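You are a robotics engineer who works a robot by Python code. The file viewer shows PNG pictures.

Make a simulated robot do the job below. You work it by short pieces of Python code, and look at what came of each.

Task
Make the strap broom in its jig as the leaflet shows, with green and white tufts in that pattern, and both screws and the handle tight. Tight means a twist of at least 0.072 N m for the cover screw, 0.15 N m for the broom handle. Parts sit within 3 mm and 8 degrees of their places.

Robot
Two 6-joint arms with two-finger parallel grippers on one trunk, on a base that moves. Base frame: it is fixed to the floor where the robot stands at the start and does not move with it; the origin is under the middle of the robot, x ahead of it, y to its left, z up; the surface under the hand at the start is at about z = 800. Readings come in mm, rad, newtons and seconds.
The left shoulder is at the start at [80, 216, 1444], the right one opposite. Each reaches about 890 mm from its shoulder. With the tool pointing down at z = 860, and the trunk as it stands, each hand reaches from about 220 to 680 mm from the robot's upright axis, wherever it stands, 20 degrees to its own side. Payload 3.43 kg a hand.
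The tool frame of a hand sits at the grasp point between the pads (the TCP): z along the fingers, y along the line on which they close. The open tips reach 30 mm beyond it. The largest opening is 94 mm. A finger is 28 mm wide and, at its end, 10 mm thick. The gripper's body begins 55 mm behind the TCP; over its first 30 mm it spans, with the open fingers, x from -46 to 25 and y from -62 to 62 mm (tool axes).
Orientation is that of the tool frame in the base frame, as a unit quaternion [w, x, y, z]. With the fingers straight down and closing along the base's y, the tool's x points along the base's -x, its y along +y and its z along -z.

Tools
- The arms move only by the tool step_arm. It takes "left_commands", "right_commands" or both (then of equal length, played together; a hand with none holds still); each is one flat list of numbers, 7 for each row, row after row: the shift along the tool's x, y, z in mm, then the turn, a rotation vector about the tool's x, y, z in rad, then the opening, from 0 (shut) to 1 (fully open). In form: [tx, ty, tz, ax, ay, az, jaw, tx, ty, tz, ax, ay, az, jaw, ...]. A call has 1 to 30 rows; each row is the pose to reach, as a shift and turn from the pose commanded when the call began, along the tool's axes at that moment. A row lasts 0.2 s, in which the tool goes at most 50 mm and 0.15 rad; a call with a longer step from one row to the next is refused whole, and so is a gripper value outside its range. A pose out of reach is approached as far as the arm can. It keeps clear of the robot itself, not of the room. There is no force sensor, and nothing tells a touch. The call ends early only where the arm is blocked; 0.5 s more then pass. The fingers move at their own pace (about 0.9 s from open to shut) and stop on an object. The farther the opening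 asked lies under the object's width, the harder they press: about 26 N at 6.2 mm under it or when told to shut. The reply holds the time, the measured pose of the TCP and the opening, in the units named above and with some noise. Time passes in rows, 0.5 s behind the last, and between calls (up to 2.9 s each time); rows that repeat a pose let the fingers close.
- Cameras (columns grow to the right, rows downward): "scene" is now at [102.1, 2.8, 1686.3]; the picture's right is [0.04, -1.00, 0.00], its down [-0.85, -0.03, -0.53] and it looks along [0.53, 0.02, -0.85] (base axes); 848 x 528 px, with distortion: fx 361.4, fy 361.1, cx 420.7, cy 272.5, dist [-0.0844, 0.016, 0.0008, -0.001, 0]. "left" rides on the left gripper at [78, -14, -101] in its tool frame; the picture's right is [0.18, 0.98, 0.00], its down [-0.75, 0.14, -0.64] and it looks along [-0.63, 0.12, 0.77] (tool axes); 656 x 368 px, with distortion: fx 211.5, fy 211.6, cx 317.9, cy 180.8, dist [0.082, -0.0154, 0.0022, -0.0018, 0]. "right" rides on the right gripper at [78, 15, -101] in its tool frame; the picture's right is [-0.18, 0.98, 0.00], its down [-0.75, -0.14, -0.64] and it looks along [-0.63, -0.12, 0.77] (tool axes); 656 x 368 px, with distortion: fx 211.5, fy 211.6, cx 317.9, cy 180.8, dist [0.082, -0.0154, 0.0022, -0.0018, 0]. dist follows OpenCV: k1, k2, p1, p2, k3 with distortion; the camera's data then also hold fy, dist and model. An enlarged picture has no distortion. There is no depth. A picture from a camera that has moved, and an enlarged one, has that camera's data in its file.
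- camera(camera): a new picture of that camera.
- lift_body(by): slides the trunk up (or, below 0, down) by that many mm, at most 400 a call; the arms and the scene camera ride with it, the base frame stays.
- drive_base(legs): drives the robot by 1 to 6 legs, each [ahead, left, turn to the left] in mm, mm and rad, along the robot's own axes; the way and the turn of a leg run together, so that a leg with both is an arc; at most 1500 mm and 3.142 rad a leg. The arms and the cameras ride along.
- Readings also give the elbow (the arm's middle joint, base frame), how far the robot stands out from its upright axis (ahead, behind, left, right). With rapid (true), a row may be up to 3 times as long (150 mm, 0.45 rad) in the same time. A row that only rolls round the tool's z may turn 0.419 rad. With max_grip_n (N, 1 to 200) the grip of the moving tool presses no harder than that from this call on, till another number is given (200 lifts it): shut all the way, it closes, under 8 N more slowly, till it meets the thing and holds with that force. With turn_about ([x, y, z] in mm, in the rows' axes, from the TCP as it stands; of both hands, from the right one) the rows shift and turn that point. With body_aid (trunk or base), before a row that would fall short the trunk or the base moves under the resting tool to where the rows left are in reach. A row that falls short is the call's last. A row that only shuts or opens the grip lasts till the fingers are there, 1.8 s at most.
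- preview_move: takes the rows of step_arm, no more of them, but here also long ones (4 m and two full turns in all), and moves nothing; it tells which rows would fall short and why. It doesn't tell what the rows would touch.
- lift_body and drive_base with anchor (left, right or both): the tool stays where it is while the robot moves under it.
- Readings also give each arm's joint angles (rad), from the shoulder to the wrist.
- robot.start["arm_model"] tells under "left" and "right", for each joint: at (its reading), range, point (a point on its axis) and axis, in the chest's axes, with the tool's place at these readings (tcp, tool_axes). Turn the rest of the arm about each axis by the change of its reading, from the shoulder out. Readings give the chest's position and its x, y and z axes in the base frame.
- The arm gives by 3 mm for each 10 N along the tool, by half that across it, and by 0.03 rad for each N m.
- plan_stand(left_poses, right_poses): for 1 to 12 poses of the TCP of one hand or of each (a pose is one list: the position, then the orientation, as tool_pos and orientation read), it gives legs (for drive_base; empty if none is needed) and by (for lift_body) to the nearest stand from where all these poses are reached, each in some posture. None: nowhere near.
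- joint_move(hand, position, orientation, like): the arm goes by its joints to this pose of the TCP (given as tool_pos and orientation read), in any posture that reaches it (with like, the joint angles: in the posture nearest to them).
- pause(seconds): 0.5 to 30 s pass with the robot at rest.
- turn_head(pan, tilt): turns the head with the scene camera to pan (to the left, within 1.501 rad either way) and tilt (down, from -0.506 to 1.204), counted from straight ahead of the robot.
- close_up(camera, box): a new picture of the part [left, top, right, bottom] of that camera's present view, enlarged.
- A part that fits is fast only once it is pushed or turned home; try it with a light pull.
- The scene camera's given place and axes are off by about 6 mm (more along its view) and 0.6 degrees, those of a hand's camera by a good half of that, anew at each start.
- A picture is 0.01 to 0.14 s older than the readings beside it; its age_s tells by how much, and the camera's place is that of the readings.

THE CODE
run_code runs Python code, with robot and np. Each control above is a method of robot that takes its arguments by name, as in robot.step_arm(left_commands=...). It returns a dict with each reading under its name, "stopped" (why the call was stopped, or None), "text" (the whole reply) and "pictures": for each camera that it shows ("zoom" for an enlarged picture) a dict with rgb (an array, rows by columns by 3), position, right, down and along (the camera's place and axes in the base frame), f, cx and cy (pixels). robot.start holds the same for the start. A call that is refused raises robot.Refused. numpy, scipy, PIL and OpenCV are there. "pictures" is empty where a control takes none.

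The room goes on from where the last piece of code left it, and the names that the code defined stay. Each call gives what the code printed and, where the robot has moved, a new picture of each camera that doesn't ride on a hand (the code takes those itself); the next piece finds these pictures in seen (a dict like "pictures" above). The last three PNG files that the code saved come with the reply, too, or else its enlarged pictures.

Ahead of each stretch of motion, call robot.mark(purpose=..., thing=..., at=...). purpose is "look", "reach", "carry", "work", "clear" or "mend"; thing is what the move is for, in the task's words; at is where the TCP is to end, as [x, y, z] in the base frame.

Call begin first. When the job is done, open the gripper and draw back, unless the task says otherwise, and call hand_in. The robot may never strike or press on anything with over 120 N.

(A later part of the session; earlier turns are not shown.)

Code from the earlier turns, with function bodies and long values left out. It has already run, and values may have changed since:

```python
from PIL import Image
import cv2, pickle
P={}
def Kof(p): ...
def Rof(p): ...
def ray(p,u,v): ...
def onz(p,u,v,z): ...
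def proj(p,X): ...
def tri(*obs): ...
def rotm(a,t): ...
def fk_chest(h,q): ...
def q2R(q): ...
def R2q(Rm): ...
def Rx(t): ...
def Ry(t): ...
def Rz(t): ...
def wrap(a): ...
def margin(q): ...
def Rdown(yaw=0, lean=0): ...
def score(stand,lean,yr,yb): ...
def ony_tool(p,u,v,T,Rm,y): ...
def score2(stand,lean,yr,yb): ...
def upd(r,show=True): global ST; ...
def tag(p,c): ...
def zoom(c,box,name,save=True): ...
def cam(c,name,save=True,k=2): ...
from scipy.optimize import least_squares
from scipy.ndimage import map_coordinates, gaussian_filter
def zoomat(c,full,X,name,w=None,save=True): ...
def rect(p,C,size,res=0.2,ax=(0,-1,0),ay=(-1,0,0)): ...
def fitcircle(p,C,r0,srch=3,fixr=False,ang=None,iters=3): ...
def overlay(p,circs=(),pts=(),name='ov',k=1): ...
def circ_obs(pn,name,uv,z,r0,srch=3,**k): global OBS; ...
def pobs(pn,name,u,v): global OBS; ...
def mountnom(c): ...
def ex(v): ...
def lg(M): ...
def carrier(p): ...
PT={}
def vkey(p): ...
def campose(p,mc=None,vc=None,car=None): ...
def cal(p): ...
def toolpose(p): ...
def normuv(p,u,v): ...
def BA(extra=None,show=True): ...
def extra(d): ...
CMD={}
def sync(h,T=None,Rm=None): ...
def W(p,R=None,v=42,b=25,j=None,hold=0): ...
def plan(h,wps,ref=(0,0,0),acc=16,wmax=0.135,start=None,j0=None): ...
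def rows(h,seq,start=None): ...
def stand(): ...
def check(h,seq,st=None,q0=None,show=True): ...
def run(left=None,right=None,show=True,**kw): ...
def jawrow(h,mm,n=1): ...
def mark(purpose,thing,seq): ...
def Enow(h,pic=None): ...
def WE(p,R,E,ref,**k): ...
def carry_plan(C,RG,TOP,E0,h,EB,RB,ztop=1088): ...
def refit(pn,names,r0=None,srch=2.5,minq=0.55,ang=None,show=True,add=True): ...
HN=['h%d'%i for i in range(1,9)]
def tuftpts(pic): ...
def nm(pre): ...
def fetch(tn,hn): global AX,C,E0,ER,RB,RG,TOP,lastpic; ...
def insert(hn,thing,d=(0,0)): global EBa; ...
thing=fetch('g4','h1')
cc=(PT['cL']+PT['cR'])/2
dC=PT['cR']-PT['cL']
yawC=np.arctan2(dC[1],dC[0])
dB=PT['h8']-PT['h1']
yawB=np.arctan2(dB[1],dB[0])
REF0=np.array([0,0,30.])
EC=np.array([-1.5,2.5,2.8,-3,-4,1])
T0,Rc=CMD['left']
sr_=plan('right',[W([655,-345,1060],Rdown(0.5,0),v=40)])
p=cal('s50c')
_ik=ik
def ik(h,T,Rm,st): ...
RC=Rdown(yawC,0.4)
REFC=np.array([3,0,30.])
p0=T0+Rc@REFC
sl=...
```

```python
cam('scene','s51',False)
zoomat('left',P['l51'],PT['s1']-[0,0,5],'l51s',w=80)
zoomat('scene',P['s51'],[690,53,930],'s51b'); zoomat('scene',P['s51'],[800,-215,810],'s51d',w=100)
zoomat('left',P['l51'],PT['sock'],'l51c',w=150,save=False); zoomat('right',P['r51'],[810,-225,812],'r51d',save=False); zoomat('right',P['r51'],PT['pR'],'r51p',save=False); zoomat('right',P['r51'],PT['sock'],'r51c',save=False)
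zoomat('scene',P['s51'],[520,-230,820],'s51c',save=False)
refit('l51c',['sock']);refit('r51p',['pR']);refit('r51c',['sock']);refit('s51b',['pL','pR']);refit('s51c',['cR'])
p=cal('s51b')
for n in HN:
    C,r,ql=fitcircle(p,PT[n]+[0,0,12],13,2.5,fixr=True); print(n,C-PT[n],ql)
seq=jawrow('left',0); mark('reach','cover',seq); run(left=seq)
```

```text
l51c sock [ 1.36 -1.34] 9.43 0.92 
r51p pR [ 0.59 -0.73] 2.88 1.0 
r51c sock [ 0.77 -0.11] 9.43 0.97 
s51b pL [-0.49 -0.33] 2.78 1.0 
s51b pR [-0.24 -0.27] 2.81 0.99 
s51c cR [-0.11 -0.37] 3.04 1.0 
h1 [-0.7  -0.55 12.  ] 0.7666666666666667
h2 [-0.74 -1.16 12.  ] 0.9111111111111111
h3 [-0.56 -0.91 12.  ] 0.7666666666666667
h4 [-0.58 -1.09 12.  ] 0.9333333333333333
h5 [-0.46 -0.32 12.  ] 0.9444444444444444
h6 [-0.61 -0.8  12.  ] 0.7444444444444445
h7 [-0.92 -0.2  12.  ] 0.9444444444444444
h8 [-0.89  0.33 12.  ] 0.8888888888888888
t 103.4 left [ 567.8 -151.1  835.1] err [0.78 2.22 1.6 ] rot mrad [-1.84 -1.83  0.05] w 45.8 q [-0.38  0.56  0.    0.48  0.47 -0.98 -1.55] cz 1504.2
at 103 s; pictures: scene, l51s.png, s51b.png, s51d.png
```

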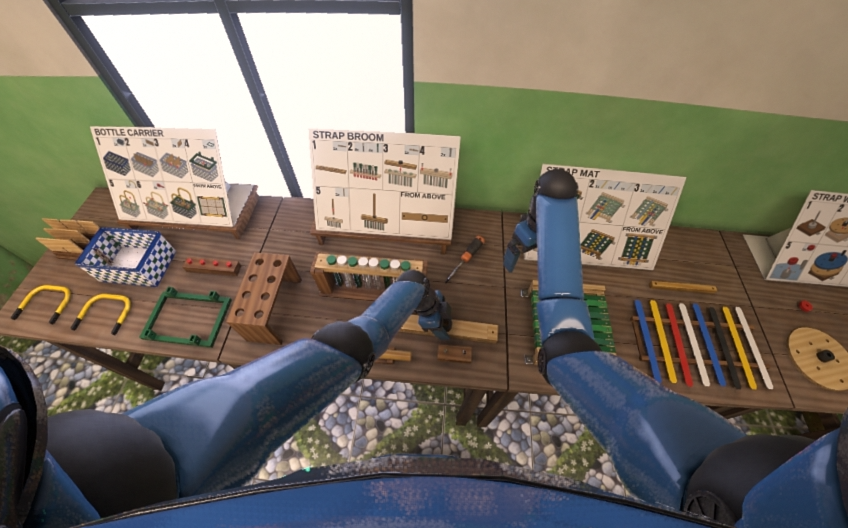

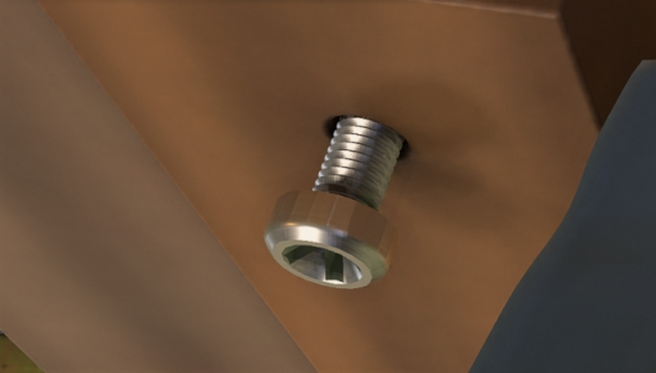

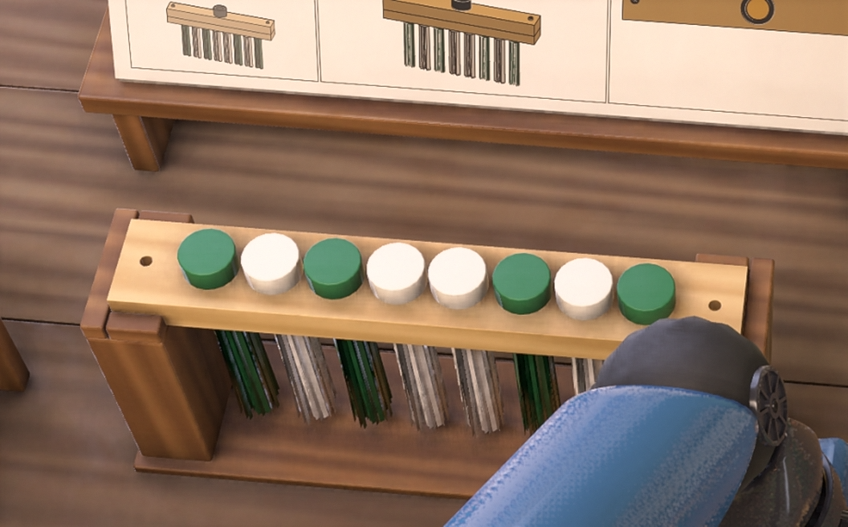

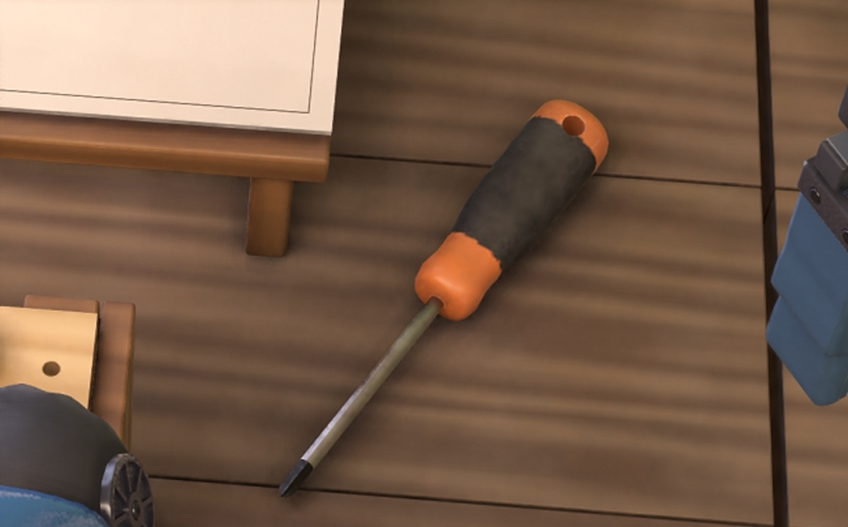

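```python
BA(extra,False); print({n:PT[n] for n in ('pL','pR','cL','cR','sock')})
cam('left','l52',False);cam('scene','s52',False);cam('right','r52',False)
zoomat('left',P['l52'],PT['sock'],'l52c',w=150,save=False);zoomat('scene',P['s52'],[520,-230,820],'s52c',save=False);zoomat('right',P['r52'],PT['sock'],'r52c',save=False)
zoom('left',[230,0,490,146],'l52e')
a=refit('l52c',['sock'],add=False); b=refit('s52c',['cR'],add=False); c_=refit('r52c',['sock'],add=False)
def fitline(p,A,B,srch=2.5,n=60):
    A,B=np.array(A,float),np.array(B,float); d=(B-A)/np.linalg.norm(B-A); nr=np.cross([0,0,1],d)
    img=gaussian_filter(p['rgb'].astype(float),(0.8,0.8,0)); H,Wd=img.shape[:2]
    t=np.linspace(0,1,n); s=np.linspace(-srch,srch,101); X=A+t[:,None,None]*(B-A)+s[None,:,None]*nr
    uv=proj(p,X.reshape(-1,3)).reshape(n,-1,2)
    v=np.stack([map_coordinates(img[...,k],[uv[...,1],uv[...,0]],order=1,mode='nearest') for k in range(3)],-1)
    g=np.linalg.norm(np.gradient(gaussian_filter(v,(0,2,0)),axis=1),axis=-1); j=g.argmax(1)
    ok=(j>1)&(j<99)&(uv[:,50,0]>2)&(uv[:,50,0]<Wd-3)&(uv[:,50,1]>2)&(uv[:,50,1]<H-3)
    o=least_squares(lambda a:a[0]+a[1]*t[ok]-s[j][ok],[0,0],loss='cauchy',f_scale=0.15)
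    return A+o.x[0]*nr,B+(o.x[0]+o.x[1])*nr,float(np.sum(np.abs(o.fun)<0.2)/n)
uC=np.array([np.cos(yawC),np.sin(yawC),0]); nC=np.cross([0,0,1],uC); cc=(PT['cL']+PT['cR'])/2
for sgn in (1,-1):
    A,B,ql=fitline(cal('l52e'),cc+sgn*23*nC-95*uC,cc+sgn*23*nC-25*uC,3.5); print((A-cc)@nC,(B-cc)@nC,ql)
print(toolpose('l52'))
```

```text
cost 29.8 dof 145 rms 0.062
left [ 1.85  1.22 -2.55 -4.26 -2.07  4.77] sd [0.38 0.36 0.6  1.18 1.66 1.32]
right [ 0.91 -0.33 -0.63  1.19 -1.01 -2.42] sd [0.6  0.44 0.6  1.08 2.23 1.24]
scene [-1.51 -1.87  3.69 10.09 -0.12 -0.89] sd [2.13 2.42 1.23 2.57 2.22 1.2 ]
{'pL': array([698.02, 185.25, 934.5 ]), 'pR': array([683.03, -78.28, 934.48]), 'cL': array([578.61, -28.34, 822.5 ]), 'cR': array([ 552.14, -290.84,  822.49]), 'sock': array([ 565.44, -159.67,  842.9 ])}
l52c sock [ 1.3 -0.5] 9.4 0.92 
s52c cR [ 0.63 -0.24] 3.04 1.0 
r52c sock [0.38 0.3 ] 9.41 0.93 
24.26057787387776 24.25940593446089 1.0
-21.32209778456192 -21.50467092055406 0.8833333333333333
(array([ 567.8 , -151.16,  835.04]), array([[ 0.09,  0.99, -0.04],
       [ 0.92, -0.1 , -0.39],
       [-0.39, -0.  , -0.92]]))
at 103 s; pictures: l52e.png
```

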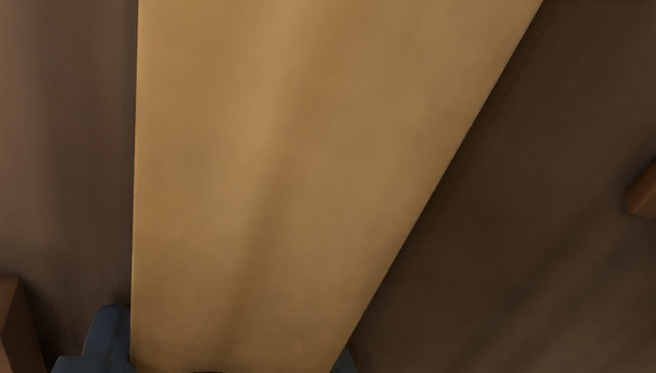

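```python
T,RG=toolpose('l52'); c0=cc+[1.35,-0.5,0]; CIN=RG.T@(c0-T); UIN=RG.T@uC; E0=Enow('left','l52'); print(CIN,UIN)
bc=(PT['pL']+PT['pR'])/2; dB=PT['pR']-PT['pL']; yawB=np.arctan2(dB[1],dB[0]); RB=Rz(yawB-yawC)@RG; TH=22.5
EB=np.array([-1.0,3.3,1.3,-2.5,-3,0.5])
seq=plan('left',[WE(c0+[0,0,20],RG,E0,CIN,v=16,b=8),WE([c0[0]+10,c0[1]+25,1000],RG,E0,CIN,v=40,b=30),WE([bc[0],bc[1],1000],RB,EB,CIN,v=40,b=18),WE(bc+[0,0,TH+14],RB,EB,CIN,v=14,b=3),WE(bc+[0,0,TH+5],RB,EB,CIN,v=8)],CIN)
m,_=check('left',seq); assert m>2
mark('carry','cover',seq); run(left=seq)
cam('left','l53');cam('scene','s53',False);cam('right','r53',False)
zoomat('scene',P['s53'],bc,'s53b'); zoomat('right',P['r53'],PT['pR']+[0,0,15],'r53p')
zoomat('left',P['l53'],bc+[0,0,48],'l53c',w=150,save=False);zoom('left',[230,0,490,146],'l53e',save=False)
T,Rm=toolpose('l53'); print('centre off',T+Rm@CIN-bc,'dir',Rm@UIN,dB/264,Enow('left','l53'))
```

```text
[-3.43 -0.14 15.05] [-0.92  0.    0.39]
left 15 rows; reach margin 8.2 joint margins [1.49 1.46 9.   0.49 2.41 0.33 1.26] max jump 0.21 end q [ 0.06  0.7   0.    0.7   0.39 -1.47 -1.74]
t 106.8 left [690.9  61.8 975.1] err [-1.3   2.64  1.86] rot mrad [-4.51 -0.59 -1.67] w 45.8 q [ 0.07  0.69  0.    0.73  0.4  -1.49 -1.74] cz 1504.0
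centre off [-0.24 -0.77 27.87] dir [-0.06 -1.    0.  ] [-0.06 -1.   -0.  ] [-1.21  2.57  1.64 -5.27 -1.01 -0.92]
at 107 s; pictures: scene, l53.png, s53b.png, r53p.png
```

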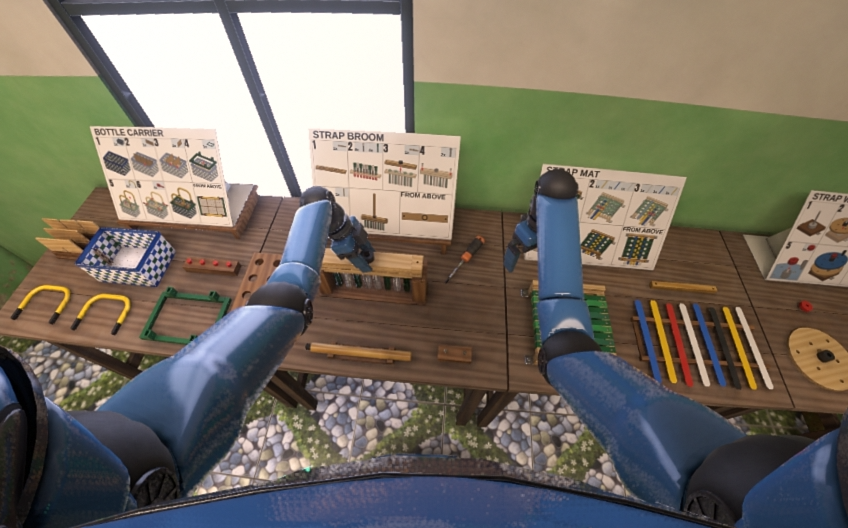

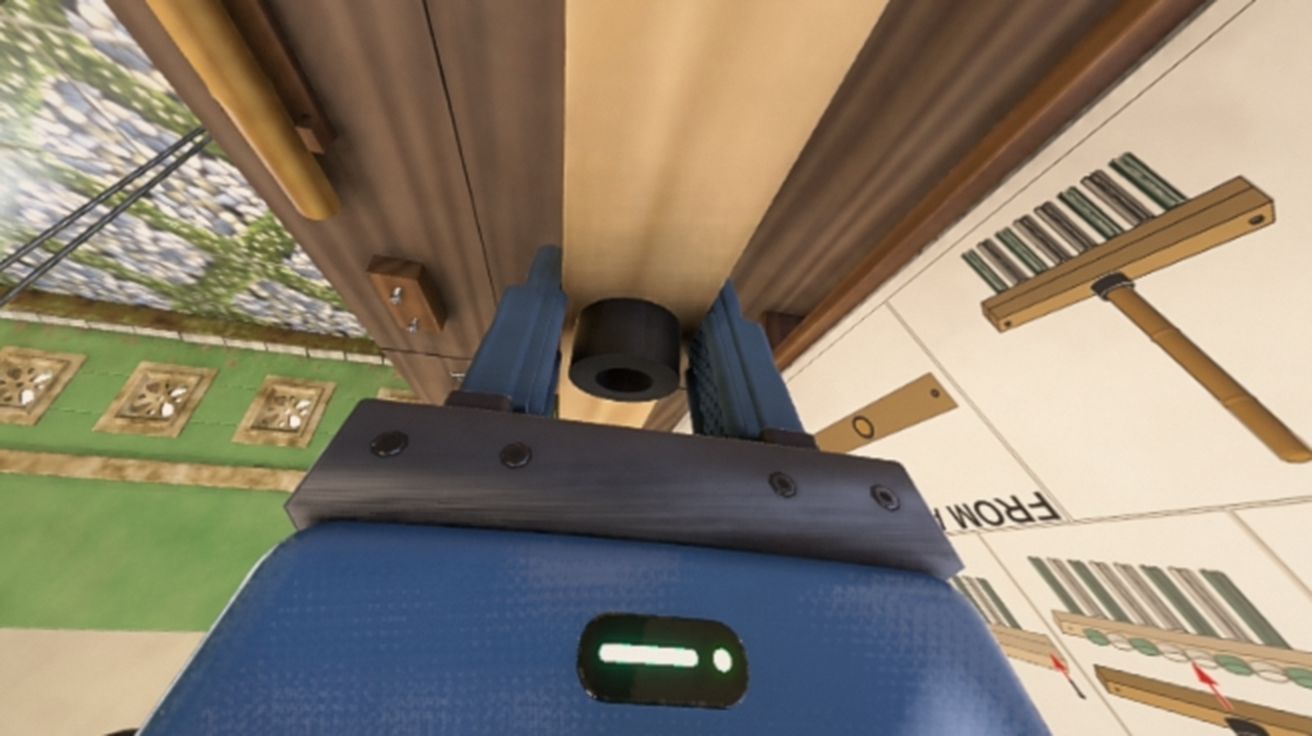

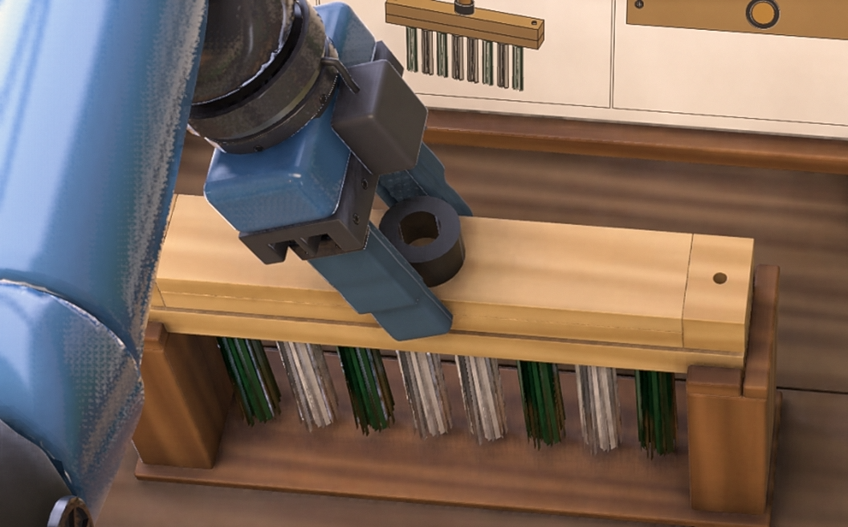

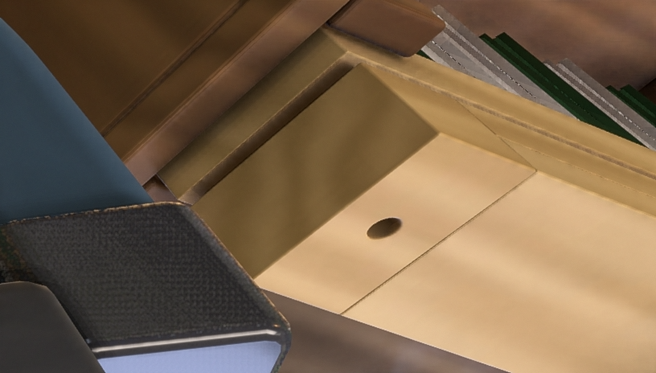

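```python
uB=dB/np.linalg.norm(dB); nB=np.cross([0,0,1],uB)
def shift(pa,pb,C,size,res=0.2):
    # apparent shift (mm, base x,y) of a static patch from calibrated picture pa to pb
    A=rect(pa,C,(size[0]+8,size[1]+8),res).astype(np.float32);B=rect(pb,C,size,res).astype(np.float32)
    m=cv2.matchTemplate(A,B,cv2.TM_CCOEFF_NORMED); j,i=np.unravel_index(m.argmax(),m.shape)
    def sub(a,b,c): return 0.5*(a-c)/(a-2*b+c)
    di=i+(sub(*m[j,i-1:i+2]) if 0<i<m.shape[1]-1 else 0)-4/res; dj=j+(sub(*m[j-1:j+2,i]) if 0<j<m.shape[0]-1 else 0)-4/res
    return np.array([dj*res,di*res,0]),float(m.max())
print(shift(cal('s1_h'),cal('s53b'),[645,-88,926],(40,20)),shift(cal('s1_h'),cal('s53b'),[700,-101,926],(8,30)))
print(shift(cal('r51p'),cal('r53p'),[650,-88,926],(25,12)))
Xr=T+Rm@(CIN+132*UIN); Xl=T+Rm@(CIN-132*UIN); print('pred R',Xr-PT['pR'],'L',Xl-PT['pL'])
a=fitcircle(cal('s53b'),Xr,3,2);b=fitcircle(cal('r53p'),Xr,3,2); print(a[0]-PT['pR'],b[0]-PT['pR'],a[1:],b[1:])
X,e=tri((cal('s53b'),*proj(cal('s53b'),a[0])),(cal('r53p'),*proj(cal('r53p'),b[0]))); print('tri',X-PT['pR'],e)
S=T+Rm@CIN+[0,0,20.4]; print('sock',fitcircle(cal('l53c'),S,9.3,2)[0]-bc,fitcircle(cal('s53b'),S,9.3,2)[0]-bc)
c1=T+Rm@CIN
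for sgn in (1,-1):
    A,B,ql=fitline(cal('l53e'),c1+sgn*23*nB-95*uB,c1+sgn*23*nB-25*uB,3.5); print('left cam edge',(A-bc)@nB,(B-bc)@nB,ql)
for a_,b_ in ((-115,-50),(30,130)):
    A,B,ql=fitline(cal('s53b'),c1-23*nB+a_*uB,c1-23*nB+b_*uB,2); print('cover front top edge',a_,b_,(A-bc)@nB,(B-bc)@nB,ql)
for pn in ('s1_h','s53b'):
  for a_,b_ in ((-115,-20),(30,130)):
    A,B,ql=fitline(cal(pn),bc-23*nB+a_*uB,bc-23*nB+b_*uB,1.5); print(pn,'block front top edge',a_,b_,(A-bc)@nB,(B-bc)@nB,ql)
```

```text
(array([-0.37,  0.12,  0.  ]), 0.873531699180603) (array([ 0.19, -0.  ,  0.  ]), 0.7281219363212585)
(array([4., 4., 0.]), 0.3636111319065094)
pred R [-0.43 -0.78 28.26] L [-0.05 -0.76 27.47]
[-0.68 -0.32 28.26] [-0.13 -0.65 28.26] (np.float64(3.001999783566641), 0.9888888888888889) (np.float64(3.092033113164839), 1.0)
tri [-0.17 -0.29 27.87] [0.22, 0.22]
sock [-0.19 -0.8  48.27] [-0.4  -0.79 48.27]
left cam edge 22.681405670412538 22.652988797193874 1.0
left cam edge -22.7291754047192 -23.04304433454925 0.8833333333333333
cover front top edge -115 -50 -23.534213763581533 -23.466500670927214 0.9666666666666667
cover front top edge 30 130 -23.38457238593771 -23.19599572708563 0.9333333333333333
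s1_h block front top edge -115 -20 -23.07035684772018 -22.993362782502178 0.9666666666666667
s1_h block front top edge 30 130 -22.96881055965546 -22.910269345936662 0.9833333333333333
s53b block front top edge -115 -20 -22.804840432950716 -22.927494318259846 0.9
s53b block front top edge 30 130 -22.806339144653652 -22.588437957375533 0.9
at 107 s; pictures: none, as the robot has not moved
```

```python
T0,Rc=CMD['left']; p0=T0+Rc@CIN
seq=plan('left',[W(p0+[0.3,0.6,-2],Rx(0.003)@Rc,v=4,b=1),W(p0+[0.3,0.6,-6.2],v=3)],CIN)
mark('carry','cover',seq); run(left=seq)
def covercheck(k):
    cam('left','l'+k,False);cam('scene','s'+k,False);cam('right','r'+k,False)
    zoomat('scene',P['s'+k],bc,'s%sb'%k); zoomat('right',P['r'+k],PT['pR']+[0,0,15],'r%sp'%k)
    zoomat('left',P['l'+k],bc+[0,0,43],'l%sc'%k,w=150,save=False);zoom('left',[230,0,490,146],'l%se'%k,save=False)
    ps,pr=cal('s%sb'%k),cal('r%sp'%k); up=np.array([0,0,TH])
    print('scene drift',shift(cal('s1_h'),ps,[645,-88,926],(40,20)))
    print('R hole: scene',fitcircle(ps,PT['pR']+up,3,2)[0]-PT['pR'],'right',fitcircle(pr,PT['pR']+up,3,2)[0]-PT['pR'])
    print('sock',fitcircle(cal('l%sc'%k),bc+[0,0,42.9],9.3,2)[0]-bc,fitcircle(ps,bc+[0,0,42.9],9.3,2)[0]-bc)
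    for a_,b_ in ((-115,-50),(30,130)):
        A,B,ql=fitline(ps,bc+up-23*nB+a_*uB,bc+up-23*nB+b_*uB,2); print('cover front top edge',a_,b_,round((A-bc)@nB,2),round((B-bc)@nB,2),ql)
    for sgn in (1,-1):
        A,B,ql=fitline(cal('l%se'%k),bc+up+sgn*23*nB-95*uB,bc+up+sgn*23*nB-25*uB,3.5); print('left cam edge',round((A-bc)@nB,2),round((B-bc)@nB,2),ql)
covercheck('54'); T,Rm=toolpose('l54'); print(T+Rm@CIN-bc)
```

```text
t 107.5 left [692.5  61.8 971.3] err [-0.    2.08  4.24] rot mrad [-4.53 -3.17  0.29] w 45.8 q [ 0.07  0.7   0.    0.69  0.4  -1.46 -1.75] cz 1503.3
scene drift (array([-0.44, -0.32,  0.  ]), 0.850708544254303)
R hole: scene [ 1.87  0.13 22.5 ] right [ 2.25  2.46 22.5 ]
sock [ 0.24 -1.69 42.9 ] [ 1.93  0.1  42.9 ]
cover front top edge -115 -50 -21.23 -21.27 1.0
cover front top edge 30 130 -21.22 -21.23 1.0
left cam edge 24.97 24.87 1.0
left cam edge -21.7 -21.83 0.8666666666666667
[ 1.22 -0.6  24.06]
at 108 s; pictures: scene, s54b.png, r54p.png
```

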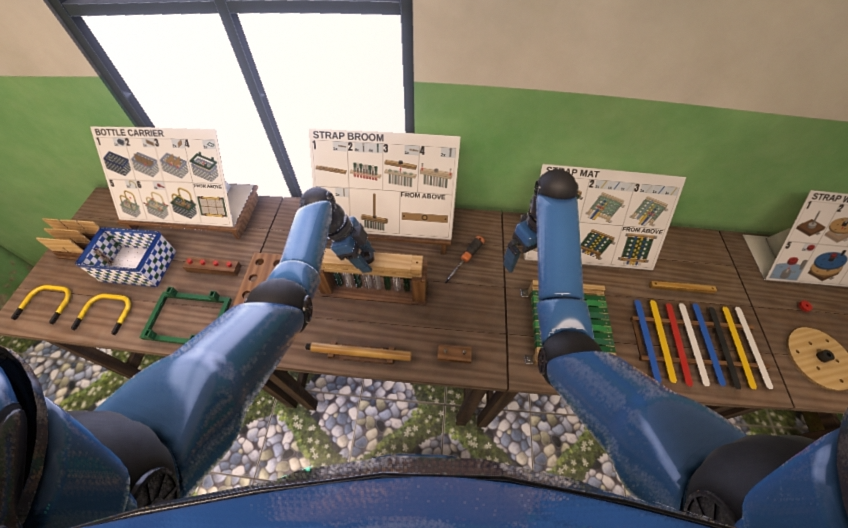

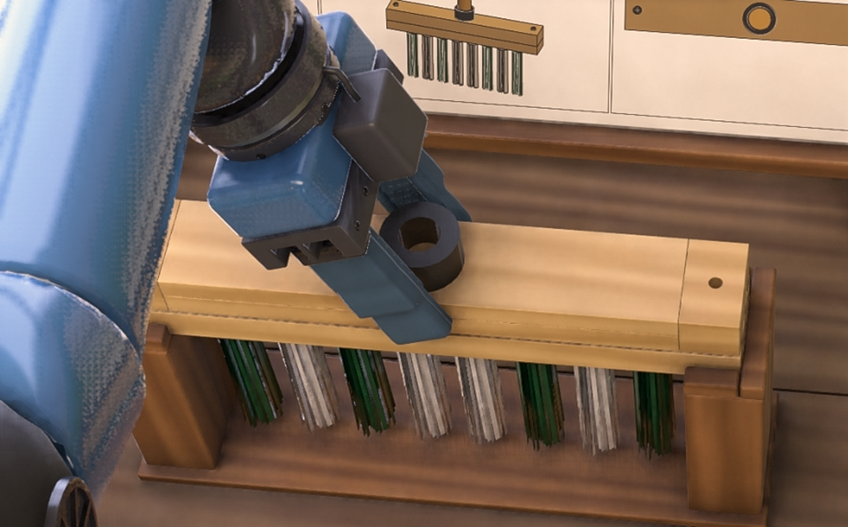

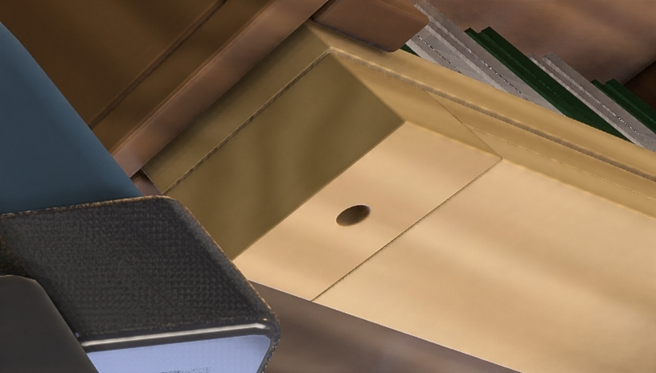

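```python
print(len(seq))
def onvert(p,u,v,xy):
    o,r=ray(p,u,v); t=((np.array(xy[:2])-o[:2])@r[:2])/(r[:2]@r[:2]); return o+t*r
p=cal('r53p'); a=onz(p,440,133,934.5+27.87); print('top',a,'bottom',onvert(p,358,62,a),'block top',onz(p,347,52,934.5), bc+145*uB-23*nB)
zoomat('right',P['r54'],bc+145*uB-23*nB+[0,0,8],'r54z',w=55)
zoomat('scene',P['s54'],bc+120*uB-23*nB+[0,0,8],'s54z',w=50)
Image.fromarray(np.hstack([cv2.resize(P[n]['rgb'][0:190,230:490],None,fx=2.5,fy=2.5,interpolation=cv2.INTER_CUBIC) for n in ('r53p','r54p')])).save('cmp.png')
```

```text
3
top [659.66 -89.61 962.37] bottom [659.92 -89.68 938.3 ] block top [659.97 -89.43 934.5 ] [659.33 -89.97 934.48]
at 108 s; pictures: r54z.png, s54z.png, cmp.png
```

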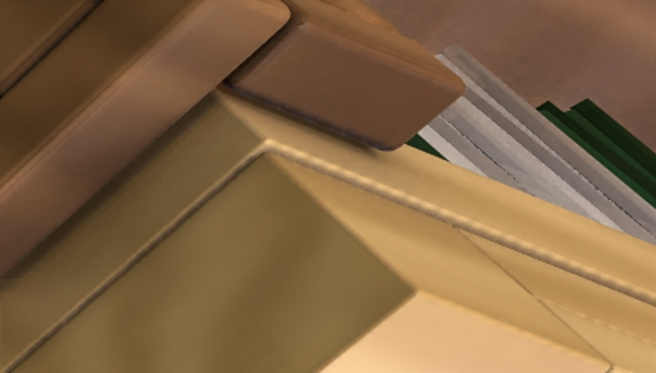

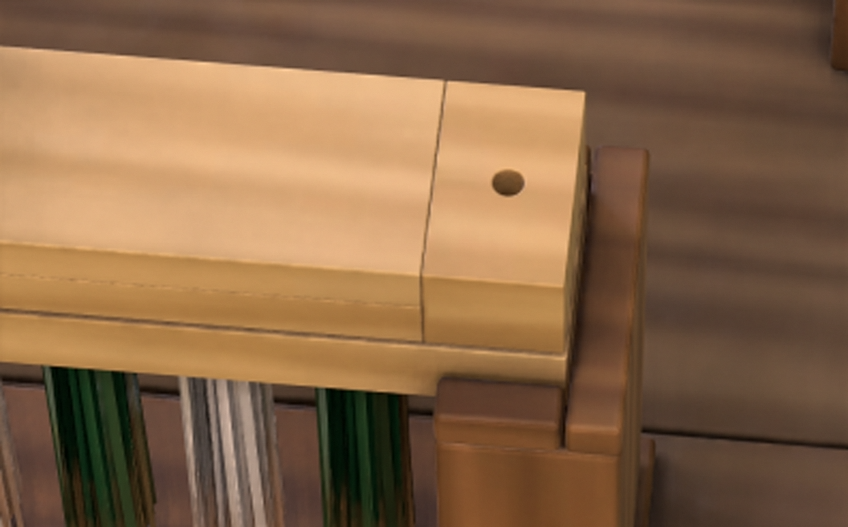

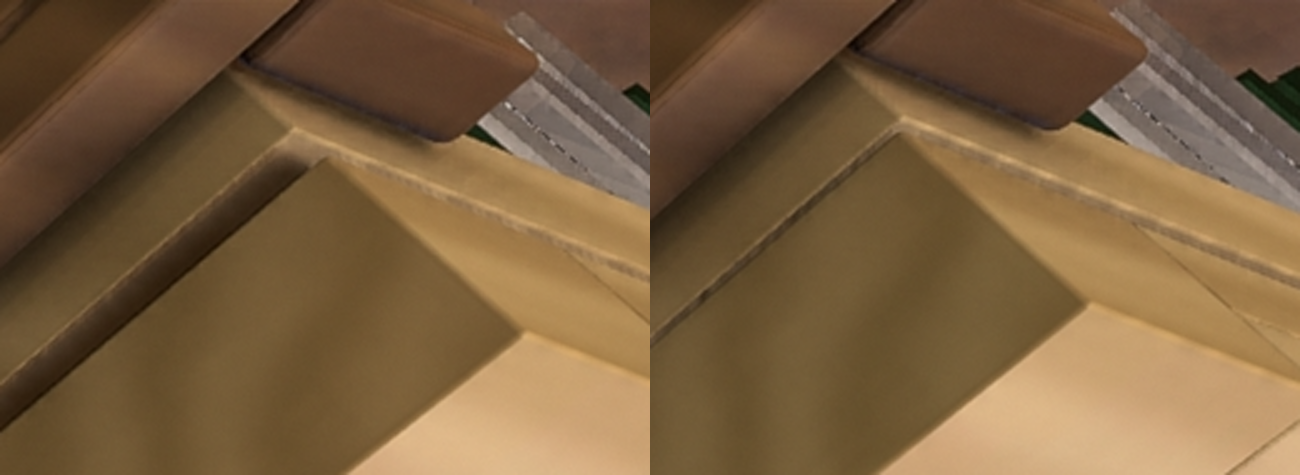

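```python
TH=24.0; up=np.array([0,0,TH])
def profile(p,A,B,srch=3,n=40):
    A,B=np.array(A,float),np.array(B,float); d=(B-A)/np.linalg.norm(B-A); nr=np.cross([0,0,1],d)
    t=np.linspace(0,1,n); s=np.linspace(-srch,srch,31); X=A+t[:,None,None]*(B-A)+s[None,:,None]*nr
    uv=proj(p,X.reshape(-1,3)).reshape(n,-1,2); g=p['rgb'].astype(float).mean(2)
    return s,map_coordinates(g,[uv[...,1],uv[...,0]],order=1).mean(0)
def edges(k):
    ps,pr=cal('s%sb'%k),cal('r%sp'%k)
    for nme,p,segs in (('scene',ps,((-115,-50),(30,110))),('right',pr,((110,140),))):
        for a_,b_ in segs:
            A,B,ql=fitline(p,bc+up-23*nB+a_*uB,bc+up-23*nB+b_*uB,2.5); print(nme,a_,'cover front top',round((A-bc)@nB,2),round((B-bc)@nB,2),ql)
            s,g=profile(p,bc-23*nB+a_*uB,bc-23*nB+b_*uB); print('   block edge profile',g.round().astype(int))
    A,B,ql=fitline(ps,bc+up+145*uB-18*nB,bc+up+145*uB+18*nB,2); print('cover end top',(A-bc)@uB,(B-bc)@uB,ql)
    A,B,ql=fitline(pr,bc+up+145*uB-18*nB,bc+up+145*uB+18*nB,2); print('cover end top (right cam)',(A-bc)@uB,(B-bc)@uB,ql)
    s,g=profile(pr,bc+145*uB-18*nB,bc+145*uB+18*nB); print('   block end profile (right cam, + is inward)',g.round().astype(int))
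    print('R hole: scene',fitcircle(ps,PT['pR']+up,3,2)[0]-PT['pR'],'right',fitcircle(pr,PT['pR']+up,3,2)[0]-PT['pR'])
print(np.linspace(-3,3,31)); edges('54')
A,B,ql=fitline(cal('s51b'),bc+145*uB-18*nB,bc+145*uB+18*nB,1.2); print('block end s51',(A-bc)@uB,(B-bc)@uB,ql)
A,B,ql=fitline(cal('r51p'),bc+145*uB-18*nB,bc+145*uB+18*nB,1.5); print('block end r51',(A-bc)@uB,(B-bc)@uB,ql)
A,B,ql=fitline(cal('r51p'),bc+110*uB-23*nB,bc+140*uB-23*nB,1.5); print('block front r51',(A-bc)@nB,(B-bc)@nB,ql)
A,B,ql=fitline(cal('s51b'),bc-110*uB-23*nB,bc+90*uB-23*nB,1.5); print('block front s51',(A-bc)@nB,(B-bc)@nB,ql)
print(shift(cal('s51b'),cal('s54b'),[700,-101,926],(10,30)),shift(cal('s51b'),cal('s54b'),[840,-20,860],(60,30)))
```

```text
[-3.  -2.8 -2.6 -2.4 -2.2 -2.  -1.8 -1.6 -1.4 -1.2 -1.  -0.8 -0.6 -0.4 -0.2  0.   0.2  0.4  0.6  0.8  1.   1.2  1.4  1.6  1.8  2.   2.2  2.4  2.6  2.8  3. ]
scene -115 cover front top -22.1 -22.16 0.95
   block edge profile [140 140 141 142 142 143 144 144 145 147 149 153 155 155 151 143 134 125 119 116 117 120 125 130 133 136 137 137 138 138 139]
scene 30 cover front top -22.08 -21.99 0.9333333333333333
   block edge profile [127 126 126 126 126 126 126 126 126 126 128 130 133 135 134 129 121 111 103 100 101 108 116 124 128 130 128 126 124 123 121]
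right 110 cover front top -21.35 -21.49 0.9833333333333333
   block edge profile [107 107 107 104 102 102 104 107 110 113 116 117 119 121 123 125 127 136 147 140 125 114 112 108 111 114 114 113 113 114 113]
cover end top 144.81553768150712 144.81119543671738 0.9666666666666667
cover end top (right cam) 144.09492271506497 144.23759087629654 1.0
   block end profile (right cam, + is inward) [79 79 80 80 80 80 81 81 81 81 81 81 81 83 88 92 85 70 62 61 59 59 65 71 73 73 74 75 76 76 77]
R hole: scene [ 0.86  0.07 24.  ] right [ 1.49  0.49 24.  ]
block end s51 145.06174703152965 144.95437287364982 0.9166666666666666
block end r51 144.88843889940244 144.91765477058428 1.0
block front r51 -22.949607090739285 -22.937585205467716 1.0
block front s51 -23.101261079269552 -22.953799102022415 0.9333333333333333
(array([-0.11, -0.58,  0.  ]), 0.8127365708351135) (array([-0.22,  0.22,  0.  ]), 0.9959181547164917)
at 108 s; pictures: none, as the robot has not moved
```

```python
T0,Rc=CMD['left']
seq=[(T0+[-0.3,-0.1,2.0],Rc,0.),(T0+[-0.6,-0.25,2.2],Rc,0.),(T0+[-0.6,-0.25,2.2],Rc,0.)]
mark('carry','cover',seq); run(left=seq)
covercheck('55'); edges('55'); T,Rm=toolpose('l55'); print(T+Rm@CIN-bc)
```

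```text
t 108.2 left [692.4  61.8 971.3] err [0.5  2.33 2.04] rot mrad [-4.53 -3.17  0.29] w 45.8 q [ 0.07  0.69  0.    0.71  0.4  -1.46 -1.75] cz 1503.9
scene drift (array([-0.4 , -0.03,  0.  ]), 0.8704710602760315)
R hole: scene [ 0.79  0.34 24.  ] right [ 0.13 -1.32 24.  ]
sock [ 0.25 -0.84 42.9 ] [ 1.81  0.36 42.9 ]
cover front top edge -115 -50 -22.15 -22.29 0.8666666666666667
cover front top edge 30 130 -22.12 -22.09 0.9166666666666666
left cam edge 24.13 24.08 1.0
left cam edge -21.62 -21.75 0.8666666666666667
scene -115 cover front top -22.14 -22.29 0.8333333333333334
   block edge profile [140 141 141 142 142 143 143 144 144 146 148 152 155 157 154 148 138 128 121 118 119 123 128 133 137 138 139 139 140 140 141]
scene 30 cover front top -22.13 -22.06 0.9833333333333333
   block edge profile [127 126 126 126 126 126 126 126 126 126 127 129 133 135 135 130 122 112 104 101 103 110 119 126 130 130 129 126 124 123 122]
right 110 cover front top -22.43 -22.58 0.9833333333333333
   block edge profile [117 118 120 123 127 130 132 134 135 138 142 142 151 163 156 140 127 126 124 127 128 127 128 128 129 128 128 127 127 128 129]
cover end top 144.52972698277355 144.54920138546132 1.0
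cover end top (right cam) 145.91390991410282 146.02875863630973 1.0
   block end profile (right cam, + is inward) [ 91  91  92  92  91  92  95 102 100  85  71  69  67  66  71  79  82  83  84  85  86  86  87  87  88  88  88  88  89  89  89]
R hole: scene [ 0.79  0.34 24.  ] right [ 0.13 -1.32 24.  ]
[ 1.12 -0.6  24.06]
at 108 s; pictures: scene, s55b.png, r55p.png
```

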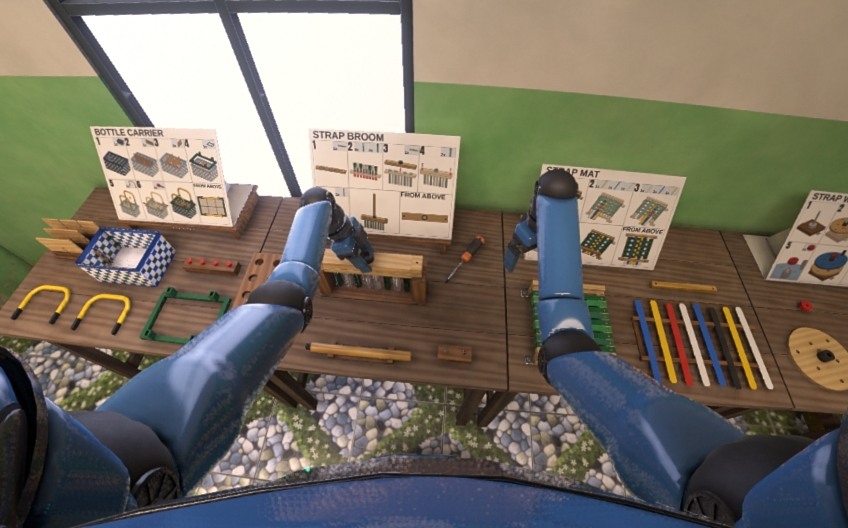

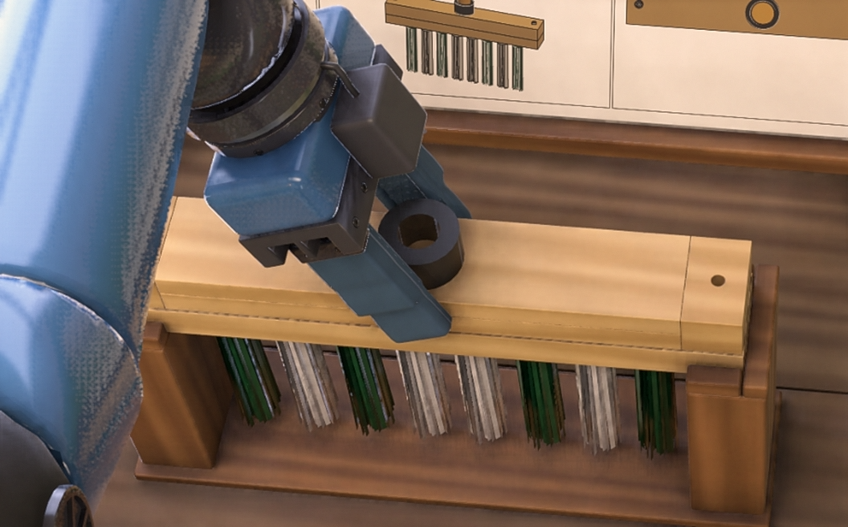

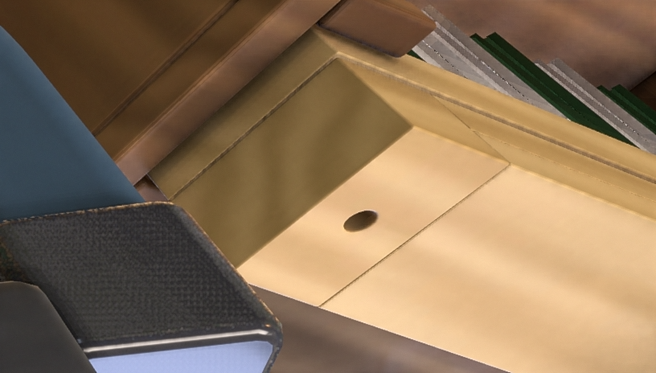

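```python
def register(ref,new,maskfn=None,show=True):
    a,b=cal(ref),cal(new); H,Wd=a['rgb'].shape[:2]
    Ka,_=Kof(a);Kb,_=Kof(b); H0=Ka@Rof(a).T@Rof(b)@np.linalg.inv(Kb)
    bw=cv2.warpPerspective(b['rgb'],H0,(Wd,H),flags=cv2.INTER_CUBIC,borderMode=cv2.BORDER_REPLICATE)
    def pre(im):
        g=cv2.cvtColor(im,cv2.COLOR_RGB2GRAY).astype(np.float32); g=cv2.GaussianBlur(g,(0,0),1.0); m=cv2.GaussianBlur(g,(0,0),12)
        return np.clip(128+250*(g-m)/(m+10),0,255).astype(np.uint8)
    ga,gb=pre(a['rgb']),pre(bw); mk=np.zeros((H,Wd),np.uint8); mk[15:-15,15:-15]=255
    if maskfn: maskfn(mk,a)
    f=cv2.goodFeaturesToTrack(ga,400,0.01,8,mask=mk,blockSize=9)
    g,st,er=cv2.calcOpticalFlowPyrLK(ga,gb,f,None,winSize=(21,21),maxLevel=2); ok=st[:,0]==1
    M,inl=cv2.estimateAffinePartial2D(g[ok],f[ok],method=cv2.RANSAC,ransacReprojThreshold=0.7)
    if show: print('reg',ref,new,int(inl.sum()),'of',int(ok.sum()),'shift px',M@[Wd/2,H/2,1]-[Wd/2,H/2])
    q=dict(a); q['rgb']=cv2.warpPerspective(b['rgb'],np.vstack([M,[0,0,1]])@H0,(Wd,H),flags=cv2.INTER_CUBIC); return q
def mjig(mk,a):
    c=np.array([bc+s*146*uB+t*24*nB+[0,0,z] for s in (-1,1) for t in (-1,1) for z in (-2,26)])
    cv2.fillConvexPoly(mk,cv2.convexHull(proj(a,c).astype(np.int32)),0)
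ref=cal('s1_h'); pR0=fitcircle(ref,PT['pR'],2.75,1.5)[0]; pL0=fitcircle(ref,PT['pL'],2.75,1.5)[0]
q=register('s1_h','s51b',mjig); pR1=fitcircle(q,PT['pR'],2.75,1.5)[0]; pL1=fitcircle(q,PT['pL'],2.75,1.5)[0]; print(pR0,pR1,pL0,pL1)
def coveroff(pn):
    q=register('s1_h',pn,mjig); d=fitcircle(q,PT['pR']+up,3,2)[0]-pR1; print('R hole off',d)
    b0=(pL1+pR1)/2; u=(pR1-pL1)/np.linalg.norm(pR1-pL1); n=np.cross([0,0,1],u)
    for a_,b_ in ((-115,-50),(30,130)):
        A,B,ql=fitline(q,b0+up-23*n+a_*u,b0+up-23*n+b_*u,2.5); print(' front top off',a_,round((A-b0)@n+23,2),b_,round((B-b0)@n+23,2),ql)
    return q
for pn in ('s54b','s55b'): coveroff(pn)
```

```text
reg s1_h s51b 66 of 187 shift px [-8.87  2.42]
[683.08 -78.24 934.48] [683.4  -78.68 934.48] [697.92 185.31 934.5 ] [697.91 184.44 934.5 ]
reg s1_h s54b 19 of 186 shift px [-9.58  4.48]
R hole off [ 1.03 -0.   24.  ]
 front top off -115 1.27 -50 1.2 0.9
 front top off 30 1.21 130 1.16 0.9
reg s1_h s55b 19 of 187 shift px [-9.45  2.26]
R hole off [ 0.68  0.32 24.  ]
 front top off -115 1.15 -50 0.96 0.9
 front top off 30 0.91 130 0.86 0.9166666666666666
at 108 s; pictures: none, as the robot has not moved
```

```python
T0,Rc=CMD['left']
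seq=[(T0+[-0.8,-0.1,0.2],Rc,0.),(T0+[-1.4,-0.25,0.2],Rc,0.),(T0+[-1.4,-0.25,0.2],Rc,0.)]
mark('carry','cover',seq); run(left=seq)
covercheck('56'); edges('56'); coveroff('s56b'); T,Rm=toolpose('l56'); print(T+Rm@CIN-bc)
zoomat('right',P['r56'],bc+145*uB-23*nB+[0,0,8],'r56z',w=55);
```

```text
t 108.9 left [689.9  62.6 971.2] err [-0.6   3.38  1.74] rot mrad [-4.45 -0.4  -0.27] w 45.8 q [ 0.07  0.68  0.    0.73  0.4  -1.48 -1.75] cz 1503.8
scene drift (array([-0.44, -0.31,  0.  ]), 0.861134946346283)
R hole: scene [-1.47  0.06 24.  ] right [-2.14 -1.28 24.  ]
sock [ 0.43 -1.41 42.9 ] [-0.41  0.14 42.9 ]
cover front top edge -115 -50 -24.34 -24.45 0.9333333333333333
cover front top edge 30 130 -24.33 -24.34 0.9666666666666667
left cam edge 21.68 21.47 1.0
left cam edge -24.01 -24.32 0.8833333333333333
scene -115 cover front top -24.35 -24.43 0.8666666666666667
   block edge profile [139 140 140 141 142 143 143 143 142 140 139 138 138 139 139 140 141 141 142 142 142 142 143 143 143 143 143 143 143 143 143]
scene 30 cover front top -24.36 -24.28 0.95
   block edge profile [126 126 126 126 126 125 125 124 124 125 126 128 130 130 129 128 126 125 123 122 121 121 120 120 120 121 121 121 122 122 123]
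right 110 cover front top -24.67 -24.83 0.9833333333333333
   block edge profile [116 116 119 122 126 130 133 131 129 130 131 131 131 130 130 129 128 129 129 130 132 133 133 133 133 132 131 129 127 125 123]
cover end top 144.9760675891406 144.99348113591503 0.9833333333333333
cover end top (right cam) 145.9562980547165 146.19923868828909 1.0
   block end profile (right cam, + is inward) [ 91  91  91  91  90  91  95 102 102  84  69  65  64  69  77  83  84  84  84  85  86  87  87  87  88  88  88  88  88  89  89]
R hole: scene [-1.47  0.06 24.  ] right [-2.14 -1.28 24.  ]
reg s1_h s56b 15 of 185 shift px [-9.75  2.28]
R hole off [-1.48  0.14 24.  ]
 front top off -115 -1.01 -50 -1.13 0.8666666666666667
 front top off 30 -1.18 130 -1.31 0.9
[-1.47  0.11 24.02]
at 109 s; pictures: scene, s56b.png, r56p.png, r56z.png
```

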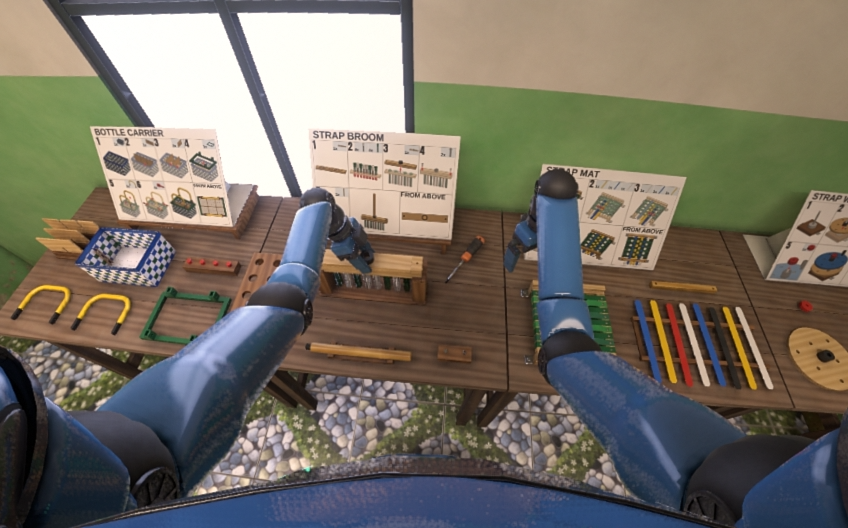

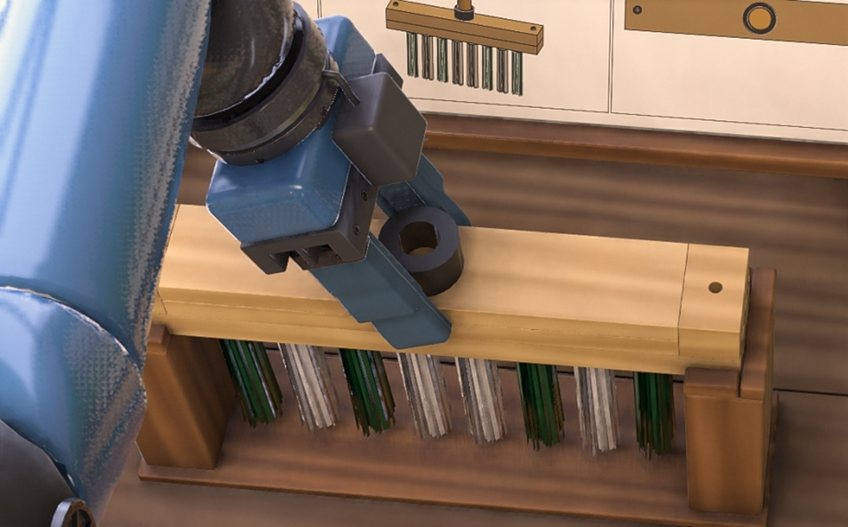

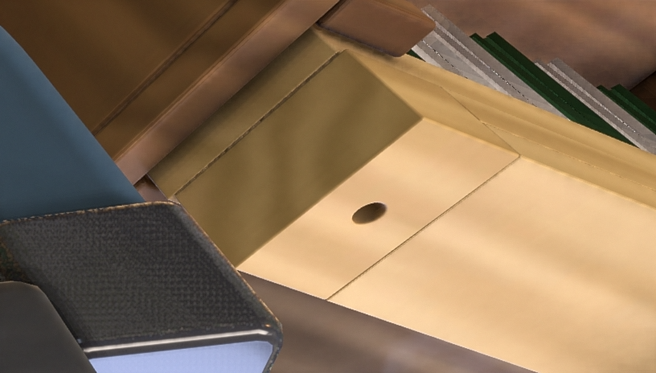

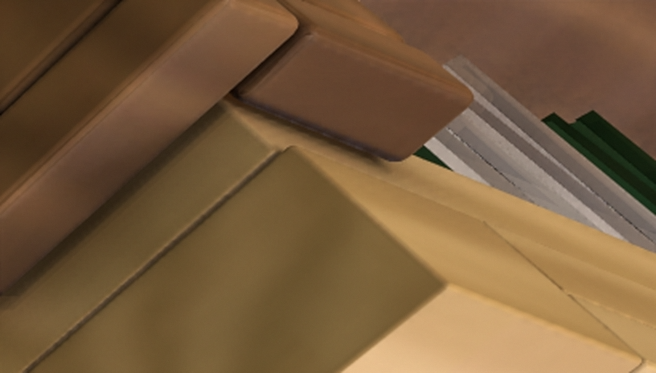

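```python
T0,Rc=CMD['left']
seq=[(T0+[0.6,-0.5,0.2],Rc,0.),(T0+[1.0,-0.85,0.2],Rc,0.),(T0+[1.0,-0.85,0.2],Rc,0.)]
mark('carry','cover',seq); run(left=seq)
covercheck('57'); edges('57'); T,Rm=toolpose('l57'); print(T+Rm@CIN-bc)
zoomat('right',P['r57'],bc+145*uB-23*nB+[0,0,8],'r57z',w=55);
def frontview(pn): return rect(cal(pn),bc+135*uB-23*nB+[0,0,5],(40,44),0.1,ax=uB,ay=(0,0,-1))
Image.fromarray(np.hstack([frontview(n) for n in ('s54b','s56b','s57b')])).save('cmp.png')
```

```text
t 109.7 left [691.4  62.  969.6] err [-0.1   3.63 -0.06] rot mrad [-4.47 -0.95 -3.04] w 45.8 q [ 0.07  0.69  0.    0.72  0.4  -1.47 -1.74] cz 1503.9
scene drift (array([-0.45,  0.05,  0.  ]), 0.8689623475074768)
R hole: scene [-0.46 -0.85 24.  ] right [-1.15 -2.21 24.  ]
sock [ 0.02 -1.   42.9 ] [ 0.71 -0.84 42.9 ]
cover front top edge -115 -50 -23.17 -23.36 0.9166666666666666
cover front top edge 30 130 -23.24 -23.29 0.9333333333333333
left cam edge 22.59 22.33 0.9833333333333333
left cam edge -22.31 -22.63 0.8833333333333333
scene -115 cover front top -23.19 -23.35 0.9333333333333333
   block edge profile [141 142 142 143 144 144 145 145 146 147 150 153 156 158 156 152 146 142 139 139 140 141 142 142 143 143 143 143 143 143 143]
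scene 30 cover front top -23.28 -23.22 0.95
   block edge profile [126 126 126 126 126 126 126 126 126 126 127 129 131 133 133 133 132 131 130 129 128 126 125 123 122 121 121 121 120 120 120]
right 110 cover front top -23.65 -23.79 0.9833333333333333
   block edge profile [118 119 121 124 127 131 133 134 136 139 142 145 139 129 128 128 128 128 127 127 127 126 127 128 129 131 132 133 133 133 133]
cover end top 145.70184114234297 145.80455839795064 0.9833333333333333
cover end top (right cam) 146.81572161873424 146.84775619124295 1.0
   block end profile (right cam, + is inward) [87 87 86 86 84 84 84 81 76 77 84 87 87 88 88 89 89 89 90 90 90 90 90 90 90 90 90 90 90 90 90]
R hole: scene [-0.46 -0.85 24.  ] right [-1.15 -2.21 24.  ]
[-0.01 -0.54 22.65]
at 110 s; pictures: scene, r57p.png, r57z.png, cmp.png
```

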